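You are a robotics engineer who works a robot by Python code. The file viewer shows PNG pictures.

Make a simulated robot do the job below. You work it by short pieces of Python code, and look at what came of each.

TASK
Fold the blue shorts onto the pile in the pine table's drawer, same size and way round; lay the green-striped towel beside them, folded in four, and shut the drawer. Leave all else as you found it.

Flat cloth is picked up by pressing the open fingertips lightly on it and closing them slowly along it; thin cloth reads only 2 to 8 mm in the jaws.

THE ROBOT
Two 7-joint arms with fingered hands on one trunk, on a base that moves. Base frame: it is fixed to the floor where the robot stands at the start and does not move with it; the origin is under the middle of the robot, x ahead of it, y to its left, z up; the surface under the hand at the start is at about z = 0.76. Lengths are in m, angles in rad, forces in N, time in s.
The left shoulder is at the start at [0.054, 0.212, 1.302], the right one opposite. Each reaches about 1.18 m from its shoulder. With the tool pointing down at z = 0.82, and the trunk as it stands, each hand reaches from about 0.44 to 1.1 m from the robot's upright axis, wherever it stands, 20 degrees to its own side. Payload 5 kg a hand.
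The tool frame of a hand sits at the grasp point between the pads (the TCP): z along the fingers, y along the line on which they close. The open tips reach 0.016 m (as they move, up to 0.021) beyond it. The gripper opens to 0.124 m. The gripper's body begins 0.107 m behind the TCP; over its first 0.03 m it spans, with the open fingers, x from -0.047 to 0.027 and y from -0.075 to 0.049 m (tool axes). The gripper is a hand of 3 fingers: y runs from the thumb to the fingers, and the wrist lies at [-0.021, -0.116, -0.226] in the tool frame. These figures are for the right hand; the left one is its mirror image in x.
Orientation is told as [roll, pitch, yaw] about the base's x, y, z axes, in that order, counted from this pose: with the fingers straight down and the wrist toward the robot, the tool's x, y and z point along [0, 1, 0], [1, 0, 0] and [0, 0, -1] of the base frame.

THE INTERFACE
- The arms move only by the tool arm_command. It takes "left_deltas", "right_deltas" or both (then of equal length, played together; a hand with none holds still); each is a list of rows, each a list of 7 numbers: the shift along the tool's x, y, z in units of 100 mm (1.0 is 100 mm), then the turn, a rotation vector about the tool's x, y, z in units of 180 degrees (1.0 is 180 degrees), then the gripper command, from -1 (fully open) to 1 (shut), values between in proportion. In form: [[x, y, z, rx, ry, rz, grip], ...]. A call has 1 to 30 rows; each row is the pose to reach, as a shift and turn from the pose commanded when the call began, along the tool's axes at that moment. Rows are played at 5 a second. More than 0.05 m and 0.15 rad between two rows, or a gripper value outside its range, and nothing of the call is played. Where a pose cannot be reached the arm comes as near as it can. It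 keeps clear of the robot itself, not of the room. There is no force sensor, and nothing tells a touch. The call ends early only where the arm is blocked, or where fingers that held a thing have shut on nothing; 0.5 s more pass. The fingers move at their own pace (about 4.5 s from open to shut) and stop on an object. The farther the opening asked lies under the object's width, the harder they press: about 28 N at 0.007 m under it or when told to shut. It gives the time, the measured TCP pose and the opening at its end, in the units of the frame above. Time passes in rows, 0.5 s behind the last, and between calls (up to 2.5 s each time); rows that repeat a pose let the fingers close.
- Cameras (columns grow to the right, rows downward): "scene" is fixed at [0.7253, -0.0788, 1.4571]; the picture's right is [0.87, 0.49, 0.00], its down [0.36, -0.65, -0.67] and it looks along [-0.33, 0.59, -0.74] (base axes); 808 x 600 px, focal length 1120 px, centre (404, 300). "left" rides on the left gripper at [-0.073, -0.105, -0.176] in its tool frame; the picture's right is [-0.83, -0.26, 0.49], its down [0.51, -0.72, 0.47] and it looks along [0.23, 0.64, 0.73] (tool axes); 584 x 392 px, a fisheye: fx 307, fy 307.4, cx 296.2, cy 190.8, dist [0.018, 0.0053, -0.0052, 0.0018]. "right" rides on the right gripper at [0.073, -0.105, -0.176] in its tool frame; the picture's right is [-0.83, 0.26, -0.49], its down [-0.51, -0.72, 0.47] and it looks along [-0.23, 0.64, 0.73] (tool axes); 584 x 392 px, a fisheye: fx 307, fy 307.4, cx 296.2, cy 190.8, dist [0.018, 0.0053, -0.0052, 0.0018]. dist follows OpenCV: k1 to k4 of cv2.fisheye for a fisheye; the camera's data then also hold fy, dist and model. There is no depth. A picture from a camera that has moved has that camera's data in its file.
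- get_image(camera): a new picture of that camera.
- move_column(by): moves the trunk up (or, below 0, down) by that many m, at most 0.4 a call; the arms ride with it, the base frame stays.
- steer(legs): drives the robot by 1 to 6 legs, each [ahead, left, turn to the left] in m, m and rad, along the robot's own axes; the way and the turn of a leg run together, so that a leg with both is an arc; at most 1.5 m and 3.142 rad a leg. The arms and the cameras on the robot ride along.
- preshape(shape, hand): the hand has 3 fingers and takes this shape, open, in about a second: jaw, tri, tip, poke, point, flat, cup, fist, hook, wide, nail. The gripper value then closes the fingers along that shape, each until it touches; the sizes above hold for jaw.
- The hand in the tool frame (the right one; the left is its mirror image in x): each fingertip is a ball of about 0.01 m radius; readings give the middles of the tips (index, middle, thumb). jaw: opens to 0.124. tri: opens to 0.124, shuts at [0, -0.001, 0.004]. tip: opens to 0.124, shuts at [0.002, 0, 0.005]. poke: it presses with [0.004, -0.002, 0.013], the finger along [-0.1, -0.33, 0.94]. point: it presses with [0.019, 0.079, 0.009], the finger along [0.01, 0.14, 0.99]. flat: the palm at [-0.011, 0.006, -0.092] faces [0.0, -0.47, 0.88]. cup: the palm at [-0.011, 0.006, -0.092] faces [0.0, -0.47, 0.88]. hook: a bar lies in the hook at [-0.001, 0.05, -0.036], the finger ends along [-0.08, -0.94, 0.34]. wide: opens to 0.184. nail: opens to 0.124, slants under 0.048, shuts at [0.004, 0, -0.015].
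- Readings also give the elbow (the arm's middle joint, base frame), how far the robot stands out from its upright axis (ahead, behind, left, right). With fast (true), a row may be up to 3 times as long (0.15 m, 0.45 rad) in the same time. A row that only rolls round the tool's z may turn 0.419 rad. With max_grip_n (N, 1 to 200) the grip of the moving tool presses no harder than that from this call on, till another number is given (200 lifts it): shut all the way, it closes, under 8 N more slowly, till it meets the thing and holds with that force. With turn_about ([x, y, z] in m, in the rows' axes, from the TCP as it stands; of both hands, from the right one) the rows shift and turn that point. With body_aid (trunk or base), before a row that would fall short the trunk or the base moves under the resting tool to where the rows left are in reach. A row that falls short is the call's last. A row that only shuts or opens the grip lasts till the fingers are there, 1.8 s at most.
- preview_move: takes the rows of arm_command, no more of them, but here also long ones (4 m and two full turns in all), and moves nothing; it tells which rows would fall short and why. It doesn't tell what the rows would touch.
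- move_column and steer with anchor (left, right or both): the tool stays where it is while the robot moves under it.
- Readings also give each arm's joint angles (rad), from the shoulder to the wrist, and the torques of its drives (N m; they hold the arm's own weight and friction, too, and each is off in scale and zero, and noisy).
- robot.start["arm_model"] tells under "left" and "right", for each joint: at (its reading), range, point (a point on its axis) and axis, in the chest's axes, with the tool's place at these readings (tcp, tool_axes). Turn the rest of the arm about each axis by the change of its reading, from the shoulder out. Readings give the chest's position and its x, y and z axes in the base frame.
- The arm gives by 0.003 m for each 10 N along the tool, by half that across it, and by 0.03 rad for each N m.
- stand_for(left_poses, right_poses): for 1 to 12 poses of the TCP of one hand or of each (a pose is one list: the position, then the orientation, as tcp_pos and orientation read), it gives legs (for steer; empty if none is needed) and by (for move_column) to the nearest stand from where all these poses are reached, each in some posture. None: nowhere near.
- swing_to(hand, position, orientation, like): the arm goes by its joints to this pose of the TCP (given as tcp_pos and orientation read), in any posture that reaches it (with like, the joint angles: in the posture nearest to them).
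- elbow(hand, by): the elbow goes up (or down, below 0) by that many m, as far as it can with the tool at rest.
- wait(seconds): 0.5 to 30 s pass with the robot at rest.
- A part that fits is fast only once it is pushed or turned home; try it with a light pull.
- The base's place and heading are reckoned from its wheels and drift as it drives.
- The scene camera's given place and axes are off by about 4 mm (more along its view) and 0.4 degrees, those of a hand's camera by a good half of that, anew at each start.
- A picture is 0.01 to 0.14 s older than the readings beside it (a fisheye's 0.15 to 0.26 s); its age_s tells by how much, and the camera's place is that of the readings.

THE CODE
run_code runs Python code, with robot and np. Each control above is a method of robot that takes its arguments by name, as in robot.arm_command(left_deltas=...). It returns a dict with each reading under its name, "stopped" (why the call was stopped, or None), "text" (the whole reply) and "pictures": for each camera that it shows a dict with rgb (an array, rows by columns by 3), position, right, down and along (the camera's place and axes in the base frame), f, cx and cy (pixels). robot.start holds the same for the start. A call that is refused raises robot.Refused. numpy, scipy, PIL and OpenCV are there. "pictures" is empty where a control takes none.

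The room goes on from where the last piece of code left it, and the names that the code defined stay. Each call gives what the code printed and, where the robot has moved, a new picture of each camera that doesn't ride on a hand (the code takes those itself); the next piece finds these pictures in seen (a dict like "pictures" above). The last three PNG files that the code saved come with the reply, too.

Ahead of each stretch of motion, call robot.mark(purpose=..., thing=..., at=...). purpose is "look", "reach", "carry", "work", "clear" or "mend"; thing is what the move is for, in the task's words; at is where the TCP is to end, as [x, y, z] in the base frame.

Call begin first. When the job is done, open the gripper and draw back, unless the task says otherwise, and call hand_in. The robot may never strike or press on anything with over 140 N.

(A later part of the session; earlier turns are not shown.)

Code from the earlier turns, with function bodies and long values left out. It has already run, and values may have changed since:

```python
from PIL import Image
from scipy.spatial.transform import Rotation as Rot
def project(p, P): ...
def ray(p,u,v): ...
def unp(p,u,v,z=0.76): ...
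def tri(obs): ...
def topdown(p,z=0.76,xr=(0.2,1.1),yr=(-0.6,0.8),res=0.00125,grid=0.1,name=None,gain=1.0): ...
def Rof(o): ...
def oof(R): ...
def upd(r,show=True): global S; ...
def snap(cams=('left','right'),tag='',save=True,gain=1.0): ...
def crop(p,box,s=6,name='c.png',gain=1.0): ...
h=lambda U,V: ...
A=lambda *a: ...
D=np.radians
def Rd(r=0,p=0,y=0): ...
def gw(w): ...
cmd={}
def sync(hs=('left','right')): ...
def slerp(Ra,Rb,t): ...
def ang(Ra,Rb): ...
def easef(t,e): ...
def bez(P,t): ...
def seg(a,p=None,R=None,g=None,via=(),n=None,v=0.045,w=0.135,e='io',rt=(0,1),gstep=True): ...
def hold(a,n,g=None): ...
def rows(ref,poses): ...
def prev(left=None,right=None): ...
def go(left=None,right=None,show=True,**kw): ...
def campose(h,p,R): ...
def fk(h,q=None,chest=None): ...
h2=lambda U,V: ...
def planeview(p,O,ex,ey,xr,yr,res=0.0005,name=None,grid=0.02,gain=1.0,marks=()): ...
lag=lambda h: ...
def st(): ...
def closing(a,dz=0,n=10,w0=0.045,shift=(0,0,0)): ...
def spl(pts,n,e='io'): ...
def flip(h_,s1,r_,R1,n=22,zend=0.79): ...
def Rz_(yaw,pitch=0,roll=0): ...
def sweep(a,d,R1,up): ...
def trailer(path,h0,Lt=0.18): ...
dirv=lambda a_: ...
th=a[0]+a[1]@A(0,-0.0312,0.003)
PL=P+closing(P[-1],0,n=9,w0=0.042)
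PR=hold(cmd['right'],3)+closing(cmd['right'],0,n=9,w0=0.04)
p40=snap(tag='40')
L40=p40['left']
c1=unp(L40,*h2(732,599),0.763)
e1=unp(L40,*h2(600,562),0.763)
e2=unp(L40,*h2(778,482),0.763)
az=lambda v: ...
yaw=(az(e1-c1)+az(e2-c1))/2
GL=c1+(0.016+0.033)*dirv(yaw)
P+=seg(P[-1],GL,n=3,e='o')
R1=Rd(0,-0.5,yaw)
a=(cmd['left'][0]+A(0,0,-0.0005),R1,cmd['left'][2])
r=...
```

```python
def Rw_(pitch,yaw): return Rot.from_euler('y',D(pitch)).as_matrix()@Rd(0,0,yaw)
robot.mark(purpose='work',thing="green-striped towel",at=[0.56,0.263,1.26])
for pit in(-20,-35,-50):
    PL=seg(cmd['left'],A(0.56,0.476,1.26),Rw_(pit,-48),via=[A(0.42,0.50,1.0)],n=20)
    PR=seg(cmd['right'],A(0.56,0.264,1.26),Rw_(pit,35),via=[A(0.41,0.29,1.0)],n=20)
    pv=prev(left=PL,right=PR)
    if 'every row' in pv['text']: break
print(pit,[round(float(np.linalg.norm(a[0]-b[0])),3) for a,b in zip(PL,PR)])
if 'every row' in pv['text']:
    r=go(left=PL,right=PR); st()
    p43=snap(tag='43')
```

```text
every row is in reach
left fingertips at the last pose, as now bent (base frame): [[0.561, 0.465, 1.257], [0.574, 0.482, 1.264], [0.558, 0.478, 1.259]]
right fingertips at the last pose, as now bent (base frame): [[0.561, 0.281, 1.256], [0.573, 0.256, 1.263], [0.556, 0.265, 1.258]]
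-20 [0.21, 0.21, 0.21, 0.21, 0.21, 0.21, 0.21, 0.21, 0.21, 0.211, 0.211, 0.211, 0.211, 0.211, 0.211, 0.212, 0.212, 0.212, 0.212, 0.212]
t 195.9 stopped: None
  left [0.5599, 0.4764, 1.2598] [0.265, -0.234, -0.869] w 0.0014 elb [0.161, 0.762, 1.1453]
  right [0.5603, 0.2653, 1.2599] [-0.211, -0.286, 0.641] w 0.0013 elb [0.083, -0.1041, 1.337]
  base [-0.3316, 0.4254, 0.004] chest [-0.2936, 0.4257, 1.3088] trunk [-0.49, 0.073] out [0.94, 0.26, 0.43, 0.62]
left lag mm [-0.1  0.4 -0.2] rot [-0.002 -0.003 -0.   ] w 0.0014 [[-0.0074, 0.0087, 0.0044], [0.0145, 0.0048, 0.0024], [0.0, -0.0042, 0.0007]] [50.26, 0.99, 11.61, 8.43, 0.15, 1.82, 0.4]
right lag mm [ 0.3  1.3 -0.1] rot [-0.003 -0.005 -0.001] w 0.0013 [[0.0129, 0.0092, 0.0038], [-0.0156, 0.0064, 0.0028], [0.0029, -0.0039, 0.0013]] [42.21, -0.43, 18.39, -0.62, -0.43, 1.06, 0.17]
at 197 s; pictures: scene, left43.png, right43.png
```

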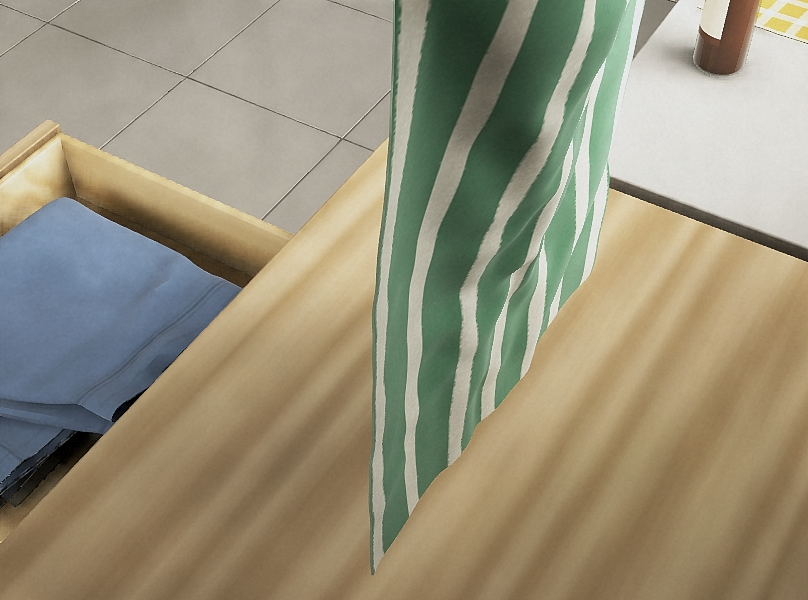

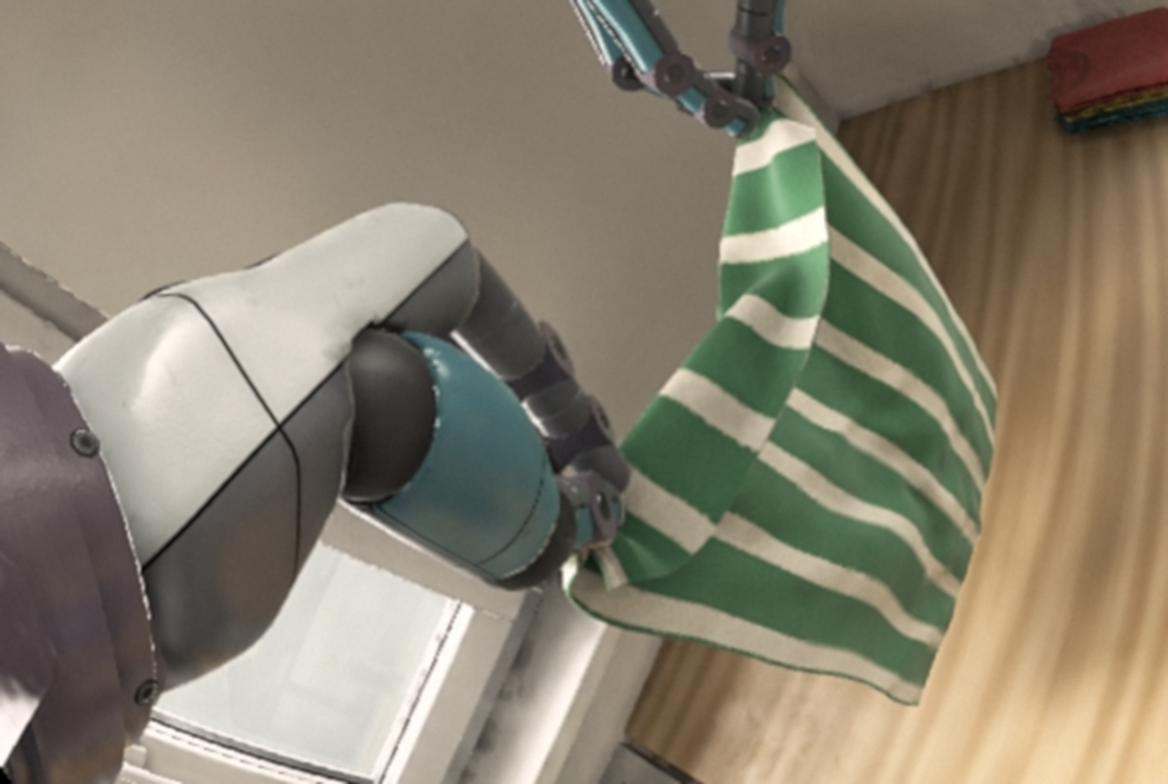

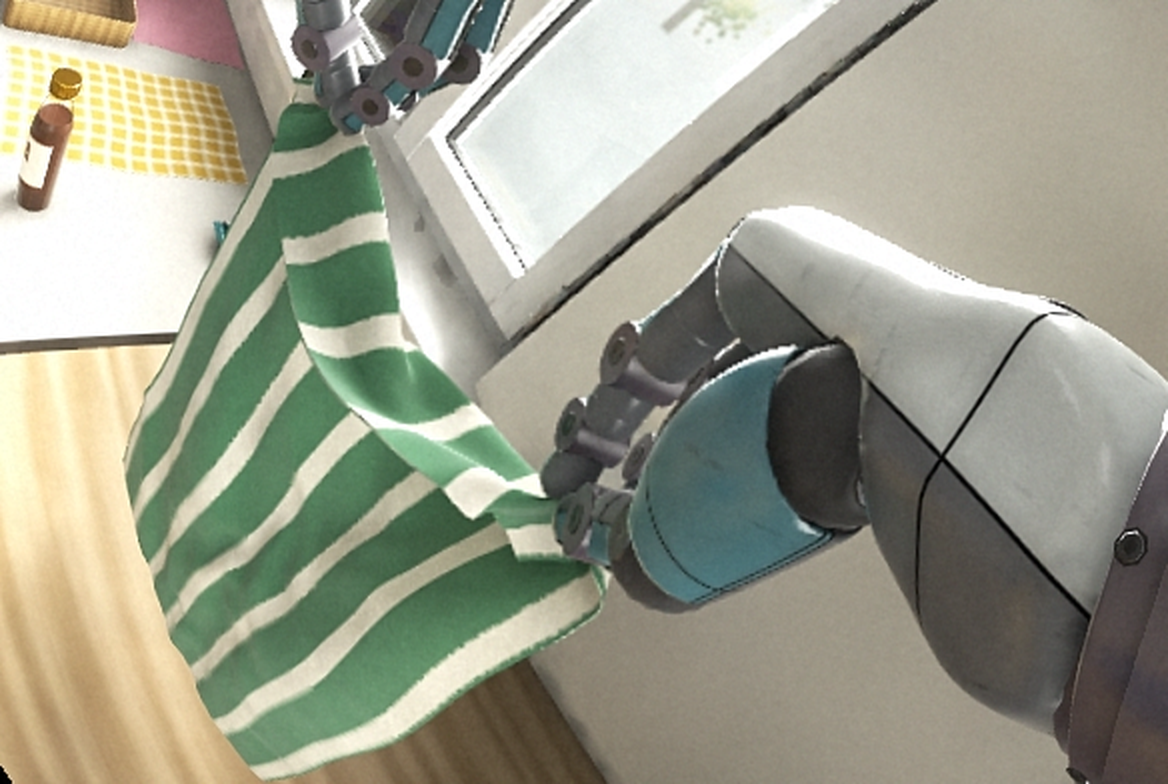

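```python
p44=snap(('left','right','scene'),tag='44')
L43,R43=p43['left'],p43['right']; sc43=seen['scene']
print('bottom left',tri([(L43,*h2(918,706)),(R43,*h2(124,462)),(sc43,592,275)]))
print('bottom right',tri([(L43,*h2(997,398)),(R43,*h2(262,780)),(sc43,373,575)]))
print('crease mid',tri([(L43,*h2(735,305)),(R43,*h2(400,330))]),'edge mid',tri([(L43,*h2(815,335)),(R43,*h2(303,338))]))
```

```text
bottom left (array([0.571, 0.505, 0.845]), [0.018662808516524517, 0.012329097539412704, 0.007830233362926636])
bottom right (array([0.557, 0.208, 0.844]), [0.020470576426587568, 0.009461720715472287, 0.011727180420476635])
crease mid (array([0.56 , 0.368, 1.224]), [0.0017704997878023082, 0.0017704997878023325]) edge mid (array([0.524, 0.379, 1.208]), [0.0019436741920302544, 0.0019436741920305454])
at 200 s; pictures: left44.png, right44.png, scene44.png
```

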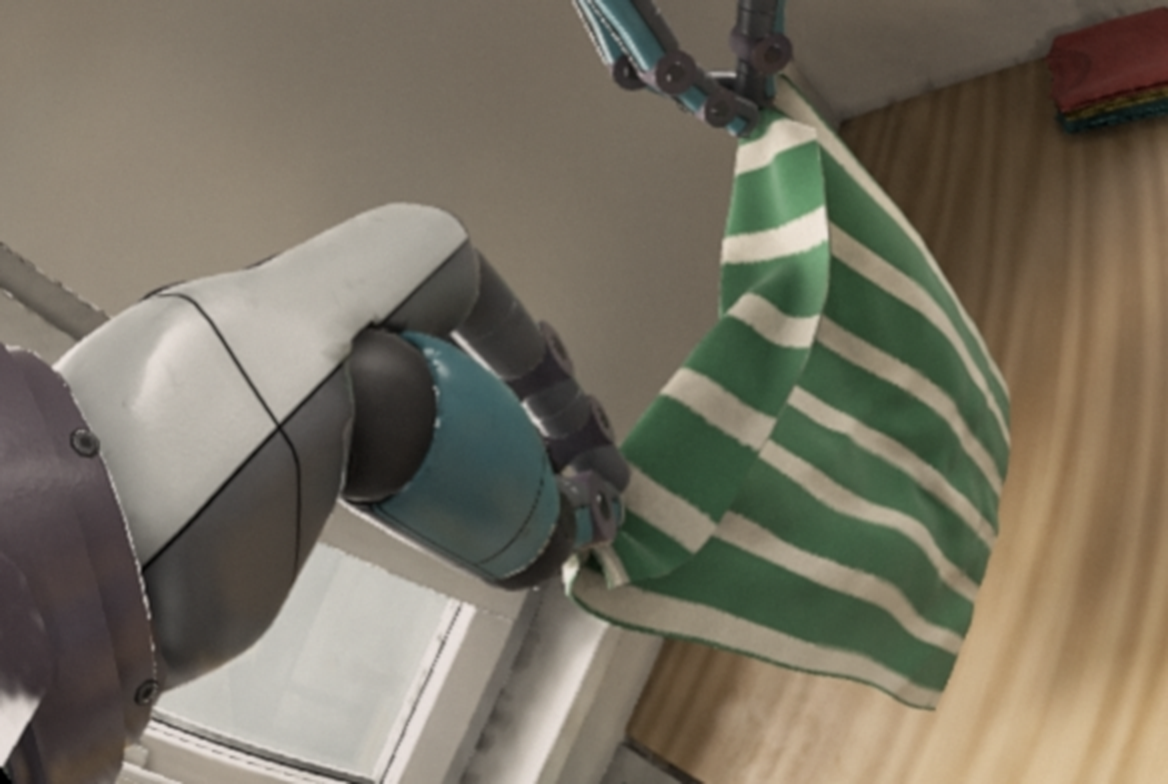

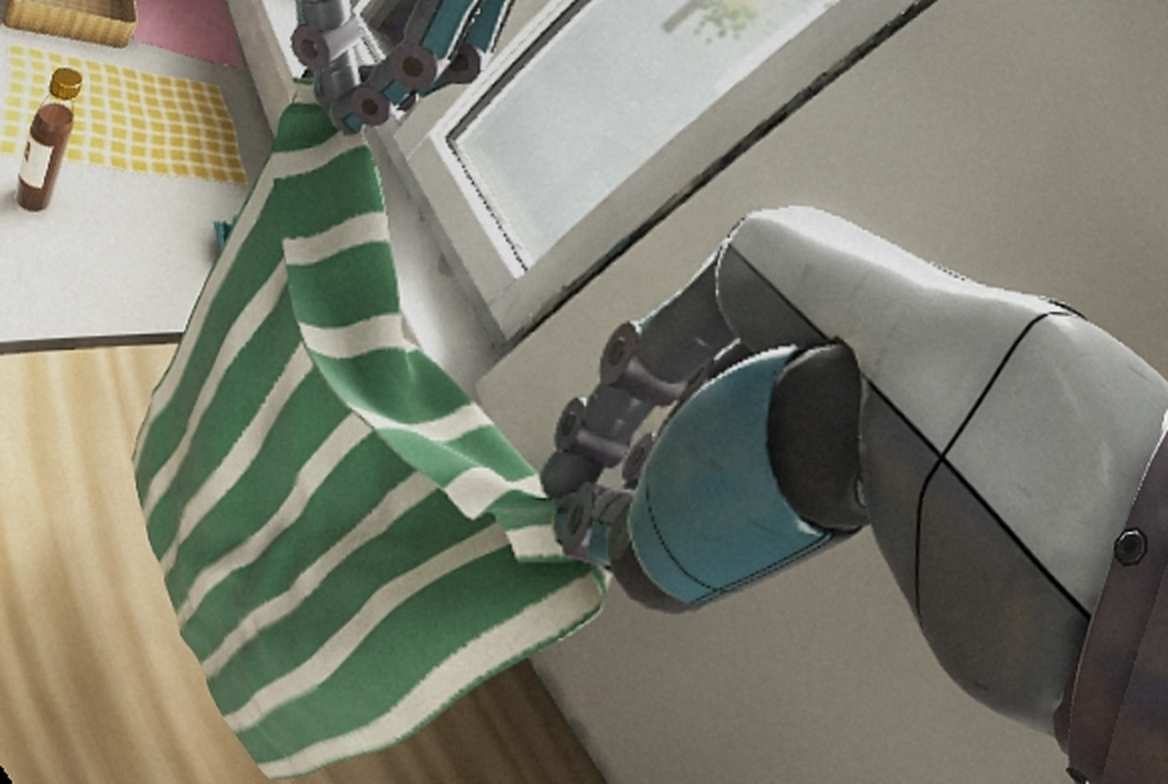

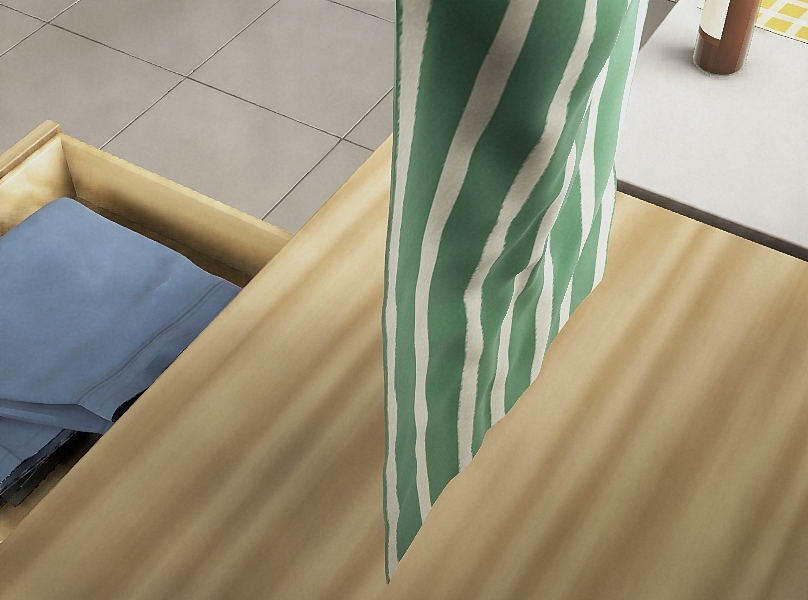

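```python
f=spl([(0.56,1.26),(0.592,1.236),(0.578,1.185),(0.50,1.115),(0.41,1.048),(0.32,0.985)],0); n=22
PL=[];PR=[]
for i in range(1,n+1):
    x,z=f(easef(i/n,'io')); w=0.106+0.004*min(1,i/6); pit=-20+15*i/n
    PL.append((A(x,0.37+w,z),Rw_(pit,-48),1.0)); PR.append((A(x,0.37-w,z),Rw_(pit,35),1.0))
robot.mark(purpose='work',thing="green-striped towel",at=list(PR[-1][0]))
pv=prev(left=PL,right=PR)
if 'every row' in pv['text']:
    r=go(left=PL,right=PR); st()
    p45=snap(tag='45')
```

```text
every row is in reach
left fingertips at the last pose, as now bent (base frame): [[0.321, 0.469, 0.982], [0.334, 0.486, 0.985], [0.318, 0.482, 0.984]]
right fingertips at the last pose, as now bent (base frame): [[0.32, 0.276, 0.981], [0.334, 0.252, 0.984], [0.315, 0.261, 0.984]]
t 204.9 stopped: None
  left [0.3195, 0.4801, 0.9854] [0.065, -0.059, -0.836] w 0.0 elb [-0.0159, 0.8439, 0.9551]
  right [0.3206, 0.2601, 0.985] [-0.049, -0.071, 0.615] w 0.0013 elb [-0.0249, -0.1911, 1.243]
  base [-0.3316, 0.4254, 0.004] chest [-0.2938, 0.4256, 1.3092] trunk [-0.49, 0.073] out [0.71, 0.26, 0.51, 0.7]
left lag mm [-0.5  0.1  0.4] rot [-0.    -0.     0.004] w 0.0 [[-0.0055, 0.0095, 0.0036], [0.0151, 0.0048, 0.0021], [0.0012, -0.0026, 0.0002]] [33.96, 3.5, 10.07, 8.38, 0.22, 1.37, 0.2]
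right lag mm [0.6 0.1 0. ] rot [0.001 0.001 0.002] w 0.0013 [[0.0129, 0.0092, 0.0038], [-0.0156, 0.0064, 0.0028], [0.0035, -0.0031, 0.0008]] [30.8, 2.85, 16.24, 3.67, -0.46, 0.7, 0.02]
at 206 s; pictures: scene, left45.png, right45.png
```

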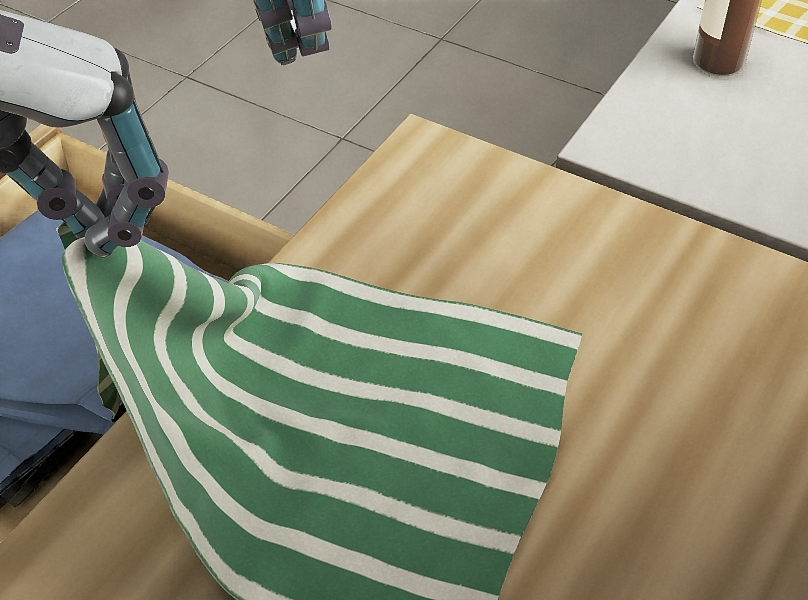

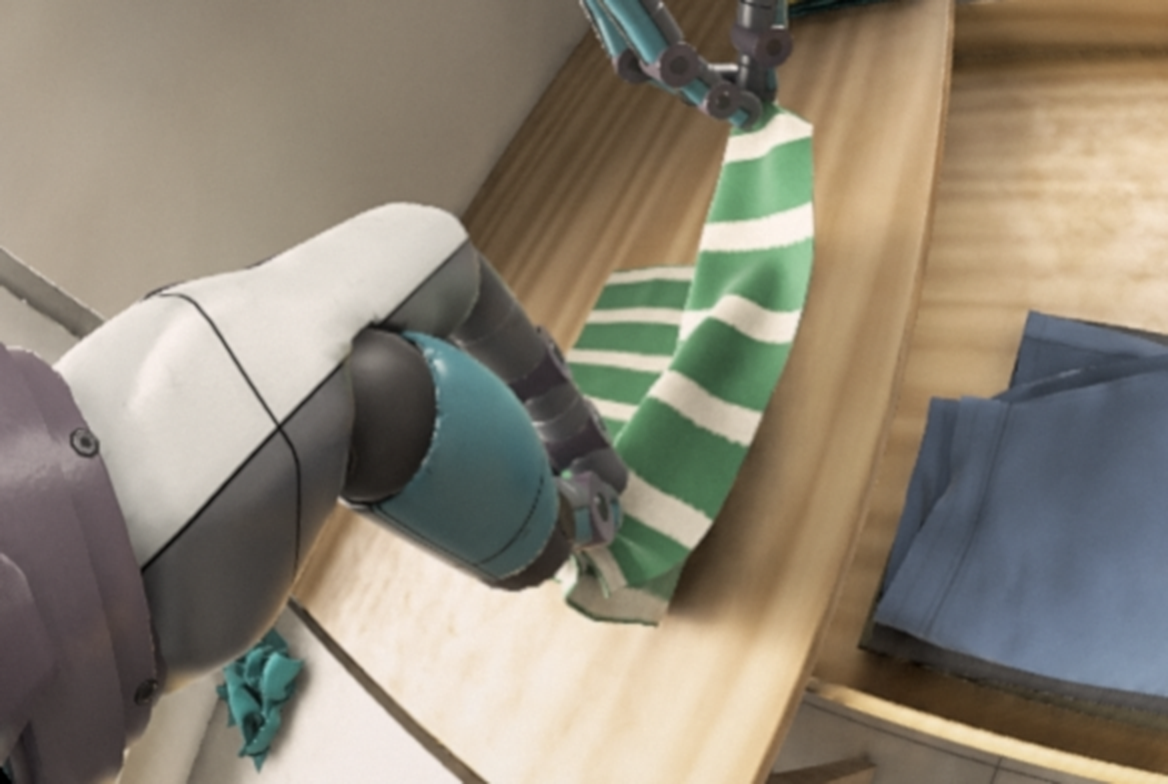

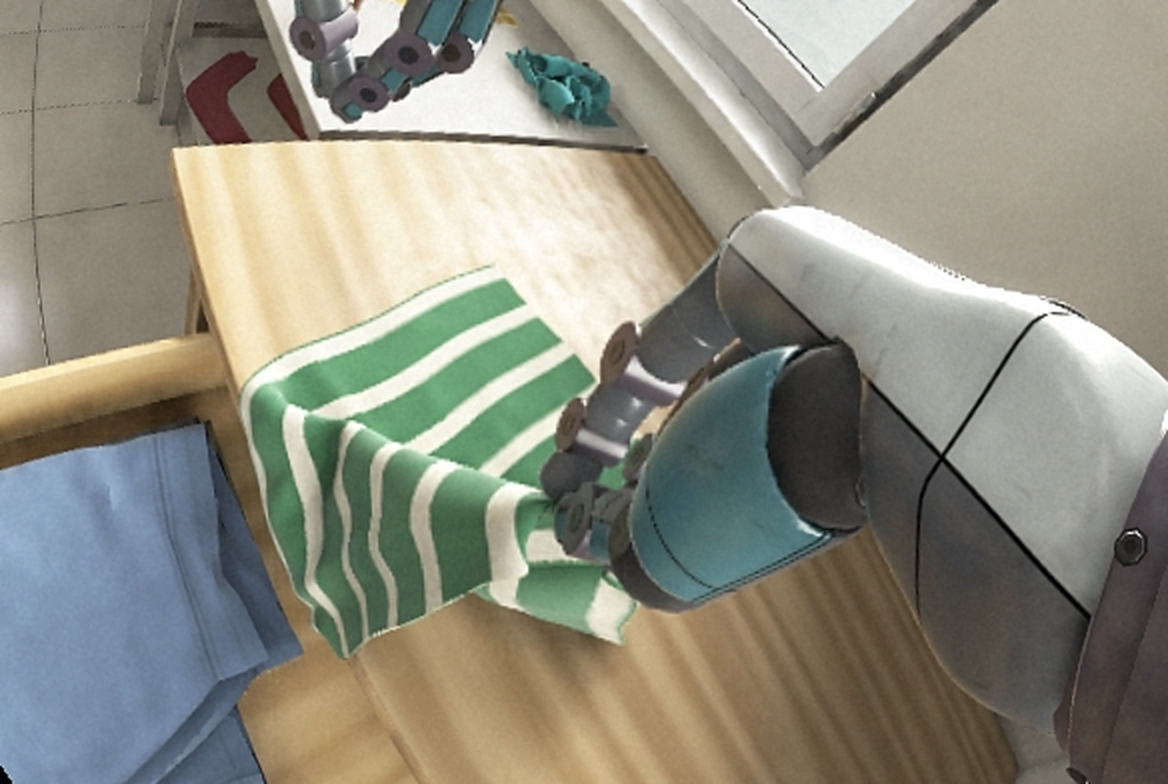

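```python
p46=snap(('left','right','scene'),tag='46',save=False)
Image.fromarray(p46['left']['rgb']).resize((1168,784),Image.LANCZOS).save('left46.png')
crop(p46['right'],(100,160,330,350),s=5,name='c.png',gain=1.1)
crop(p46['scene'],(40,200,300,480),s=3,name='d.png',gain=1.2)
```

```text
at 208 s; pictures: left46.png, c.png, d.png
```

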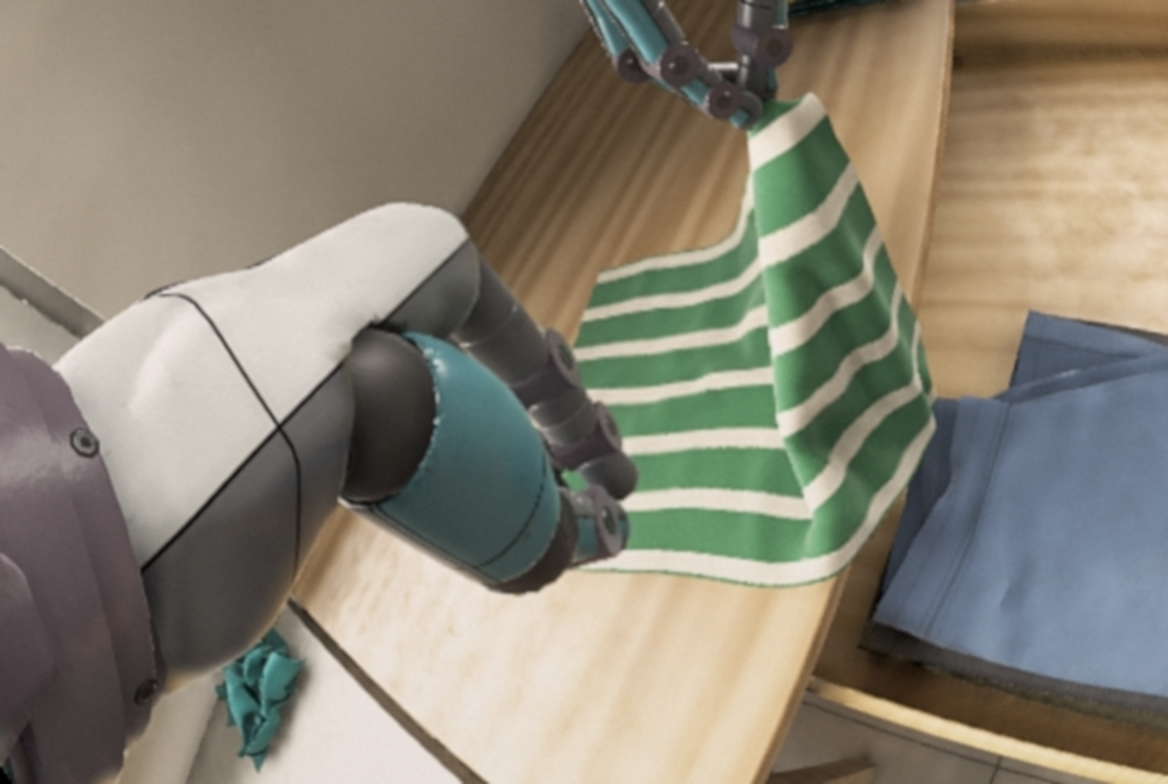

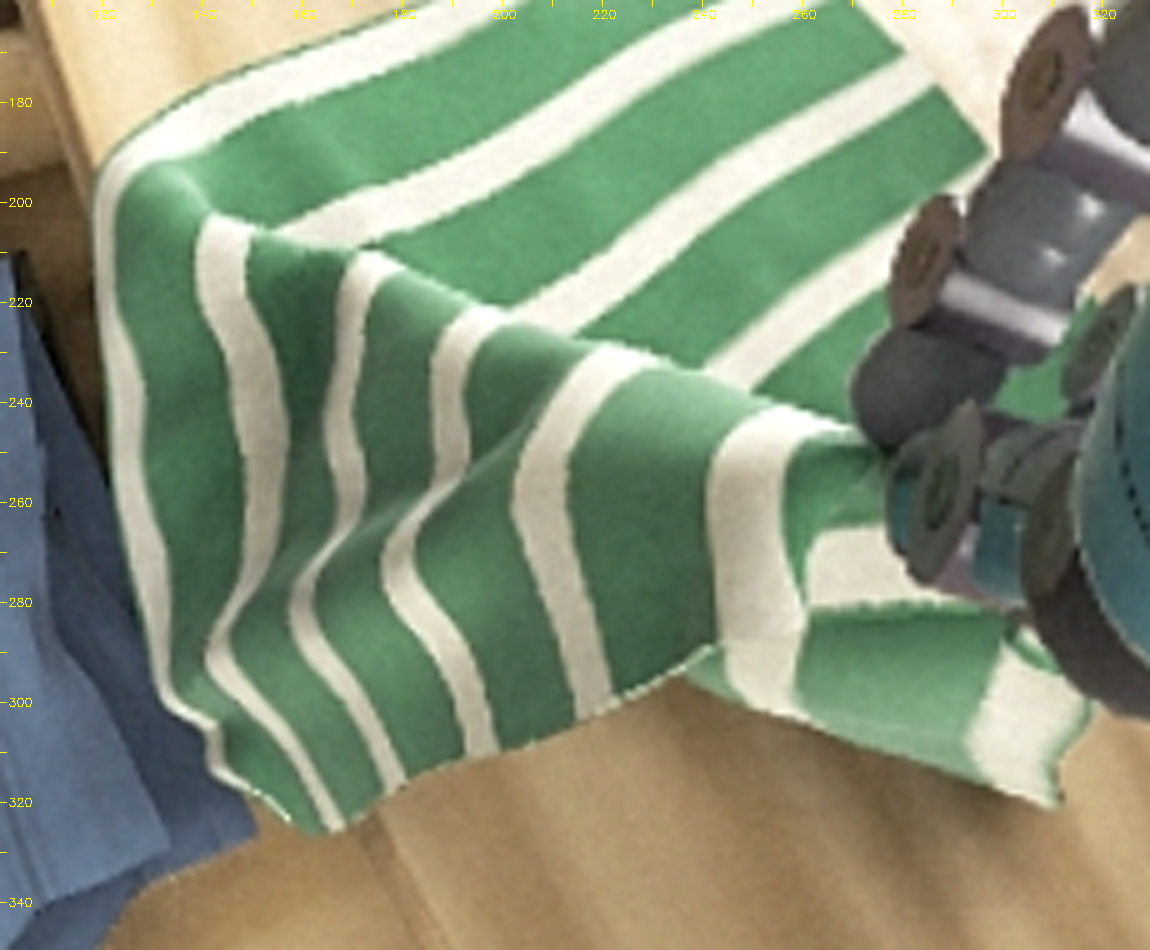

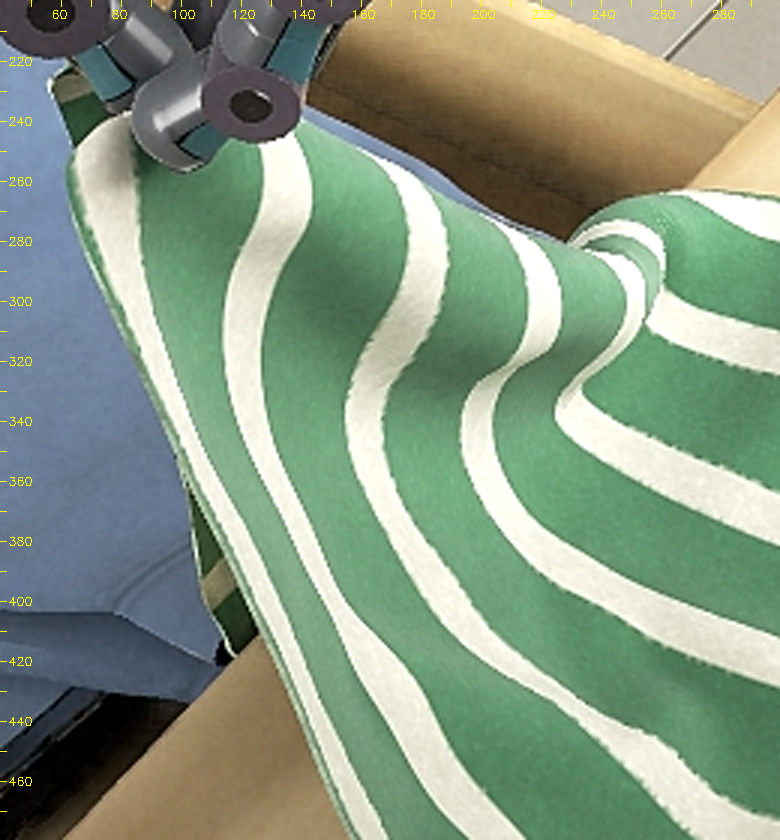

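```python
L46,R46,sc46=p46['left'],p46['right'],p46['scene']
for nm,a,b in[('s2',(250,301),(815,97)),('s3',(218,303),(855,170)),('s4',(196,310),(878,235)),('s5',(178,317),(900,288)),('s6',(166,325),(917,325)),('long edge kink',(133,299),(934,425)),('long edge at table',(119,198),(830,578))]:
    print(nm,tri([(R46,*a),(L46,*h2(*b))]))
print('s6',tri([(R46,166,325),(sc46,104,398)]),'c1?',tri([(R46,145,315),(sc46,116,418)]),tri([(R46,163,326),(sc46,116,418)]))
print('far left',unp(sc46,582,333,0.762),unp(R46,*h2(492,265),0.762),'far right',unp(L46,*h2(598,271),0.762))
crop(L46,(400,120,500,300),s=5,name='c.png',gain=1.2)
topdown(sc46,z=0.762,xr=(0.2,0.65),yr=(0.15,0.6),res=0.0007,grid=0.05,name='d.png')
```

```text
s2 (array([0.287, 0.25 , 0.964]), [0.00559615336432826, 0.00559615336432826])
s3 (array([0.281, 0.26 , 0.92 ]), [0.0020810359755161854, 0.002081035975516091])
s4 (array([0.28 , 0.264, 0.87 ]), [0.0023034263092689914, 0.002303426309268935])
s5 (array([0.275, 0.268, 0.821]), [0.002628864254666782, 0.0026288642546667667])
s6 (array([0.271, 0.267, 0.777]), [0.0033703993367906553, 0.003370399336790792])
long edge kink (array([0.258, 0.318, 0.724]), [0.0023973439610669458, 0.002397343961066928])
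long edge at table (array([0.294, 0.448, 0.758]), [0.005325504208278958, 0.0053255042082789375])
s6 (array([0.269, 0.266, 0.767]), [0.0008905782267835652, 0.0008905782267835001]) c1? (array([0.259, 0.287, 0.716]), [0.007051860191215419, 0.007051860191215614]) (array([0.271, 0.268, 0.74 ]), [4.864061172251215e-05, 4.86406117224901e-05])
far left [0.563 0.51  0.762] [0.56  0.509 0.762] far right [0.619 0.195 0.762]
at 208 s; pictures: c.png, d.png
```

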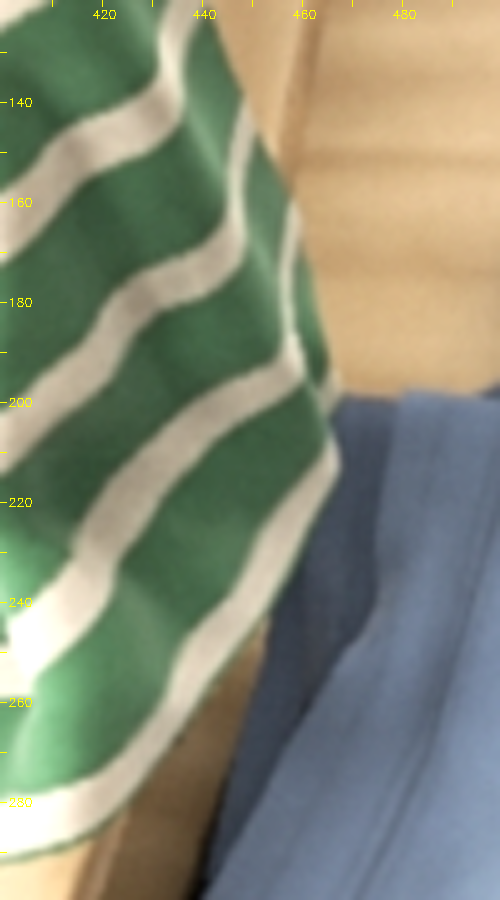

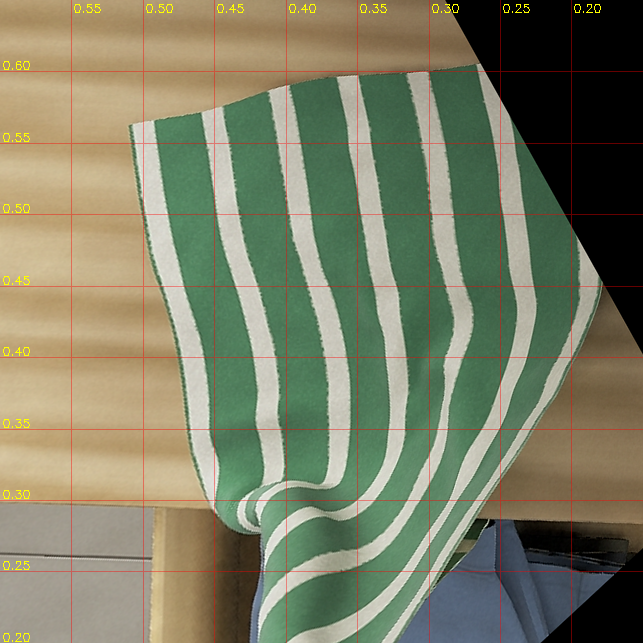

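```python
robot.mark(purpose='mend',thing="green-striped towel",at=[0.565,0.21,0.83])
PR=seg(cmd['right'],A(0.215,0.2,0.80),Rd(0,-10,20),via=[A(0.24,0.22,0.91)],n=9)
PR+=hold(PR[-1],3,gw(0.06))
PR+=seg(PR[-1],A(0.555,0.215,0.83),Rd(0,0,8),gw(0.06),via=[A(0.2,0.2,0.92),A(0.45,0.21,0.92)],n=14)
PL=hold(cmd['left'],10,gw(0.06))+seg(cmd['left'],A(0.51,0.475,0.83),Rd(0,0,8),gw(0.06),via=[A(0.47,0.48,0.95)],n=16)
pv=prev(left=PL,right=PR)
if 'every row' in pv['text']:
    r=go(left=PL,right=PR); st()
    p47=snap(tag='47')
```

```text
every row is in reach
left fingertips at the last pose, as now bent (base frame): [[0.516, 0.466, 0.826], [0.51, 0.49, 0.827], [0.504, 0.474, 0.829]]
right fingertips at the last pose, as now bent (base frame): [[0.562, 0.23, 0.825], [0.563, 0.202, 0.828], [0.552, 0.218, 0.829]]
t 214.1 stopped: None
  left [0.5101, 0.4743, 0.8304] [0.0, -0.002, 0.14] w 0.0603 elb [0.0331, 0.713, 0.9419]
  right [0.5556, 0.2152, 0.8301] [0.003, 0.002, 0.139] w 0.0597 elb [0.0899, -0.0651, 1.166]
  base [-0.3316, 0.4254, 0.004] chest [-0.294, 0.4254, 1.3095] trunk [-0.49, 0.073] out [0.97, 0.26, 0.38, 0.57]
left lag mm [ 0.1 -0.7  0.4] rot [ 0.    -0.002  0.   ] w 0.0603 [[-0.0084, 0.04, 0.0048], [0.0163, 0.0399, 0.0046], [0.0006, -0.0408, 0.0031]] [41.8, -0.73, 8.39, 13.2, -0.66, 1.32, 0.23]
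right lag mm [0.6 0.2 0.1] rot [ 0.003  0.002 -0.001] w 0.0597 [[0.0089, 0.0403, 0.0054], [-0.0161, 0.04, 0.0048], [-0.0002, -0.0408, 0.0043]] [43.59, 3.28, 16.31, 5.15, -0.64, 0.79, 0.19]
at 214 s; pictures: scene, left47.png, right47.png
```

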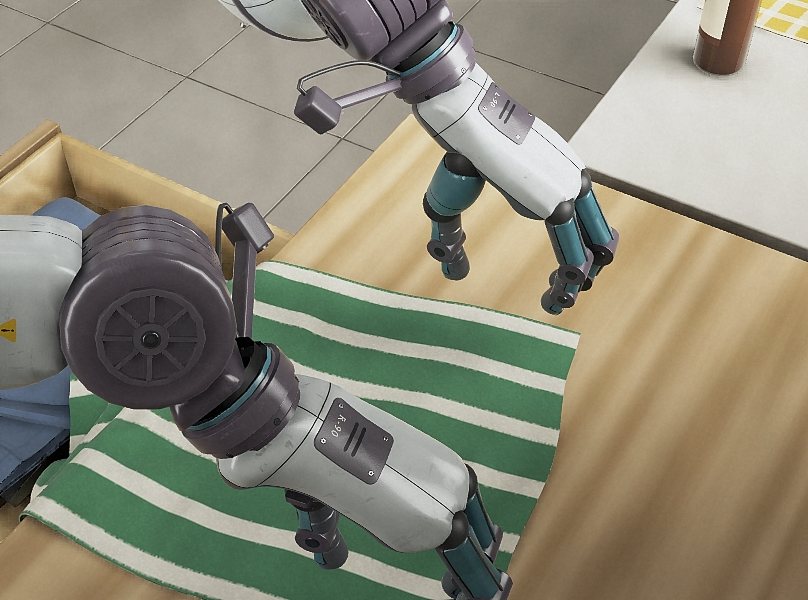

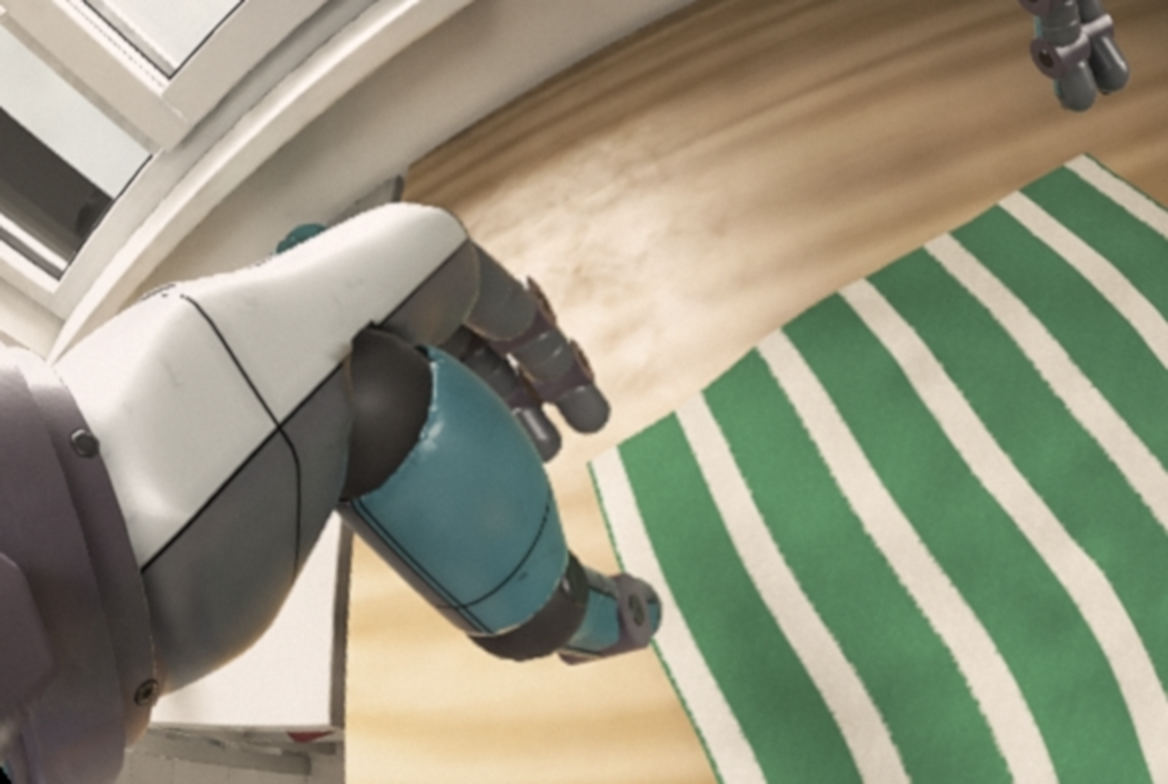

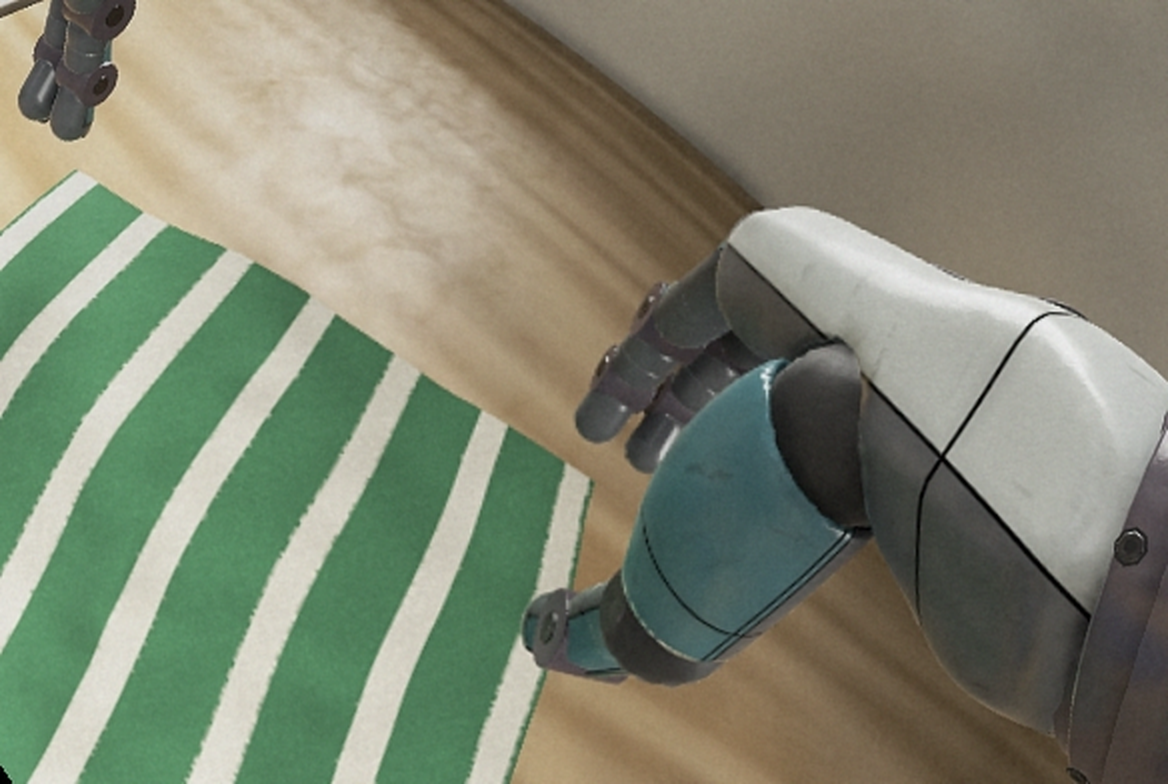

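```python
st()
p48=snap(['scene','left','right'],'p48')
print(unp(p47['left'],*h2(587,463),0.762),unp(p47['right'],*h2(77,170),0.762))
print(unp(p47['right'],*h2(594,481),0.762),unp(p47['left'],*h2(1085,153),0.762))
```

```text
left lag mm [ 0.1 -0.7  0.4] rot [ 0.    -0.002  0.   ] w 0.0603 [[-0.0084, 0.04, 0.0048], [0.0163, 0.0399, 0.0046], [0.0006, -0.0408, 0.0031]] [41.8, -0.73, 8.39, 13.2, -0.66, 1.32, 0.23]
right lag mm [0.6 0.2 0.1] rot [ 0.003  0.002 -0.001] w 0.0597 [[0.0089, 0.0403, 0.0054], [-0.0161, 0.04, 0.0048], [-0.0002, -0.0408, 0.0043]] [43.59, 3.28, 16.31, 5.15, -0.64, 0.79, 0.19]
[0.571 0.506 0.762] [0.565 0.511 0.762]
[0.612 0.201 0.762] [0.617 0.196 0.762]
at 214 s; pictures: scenep48.png, leftp48.png, rightp48.png
```

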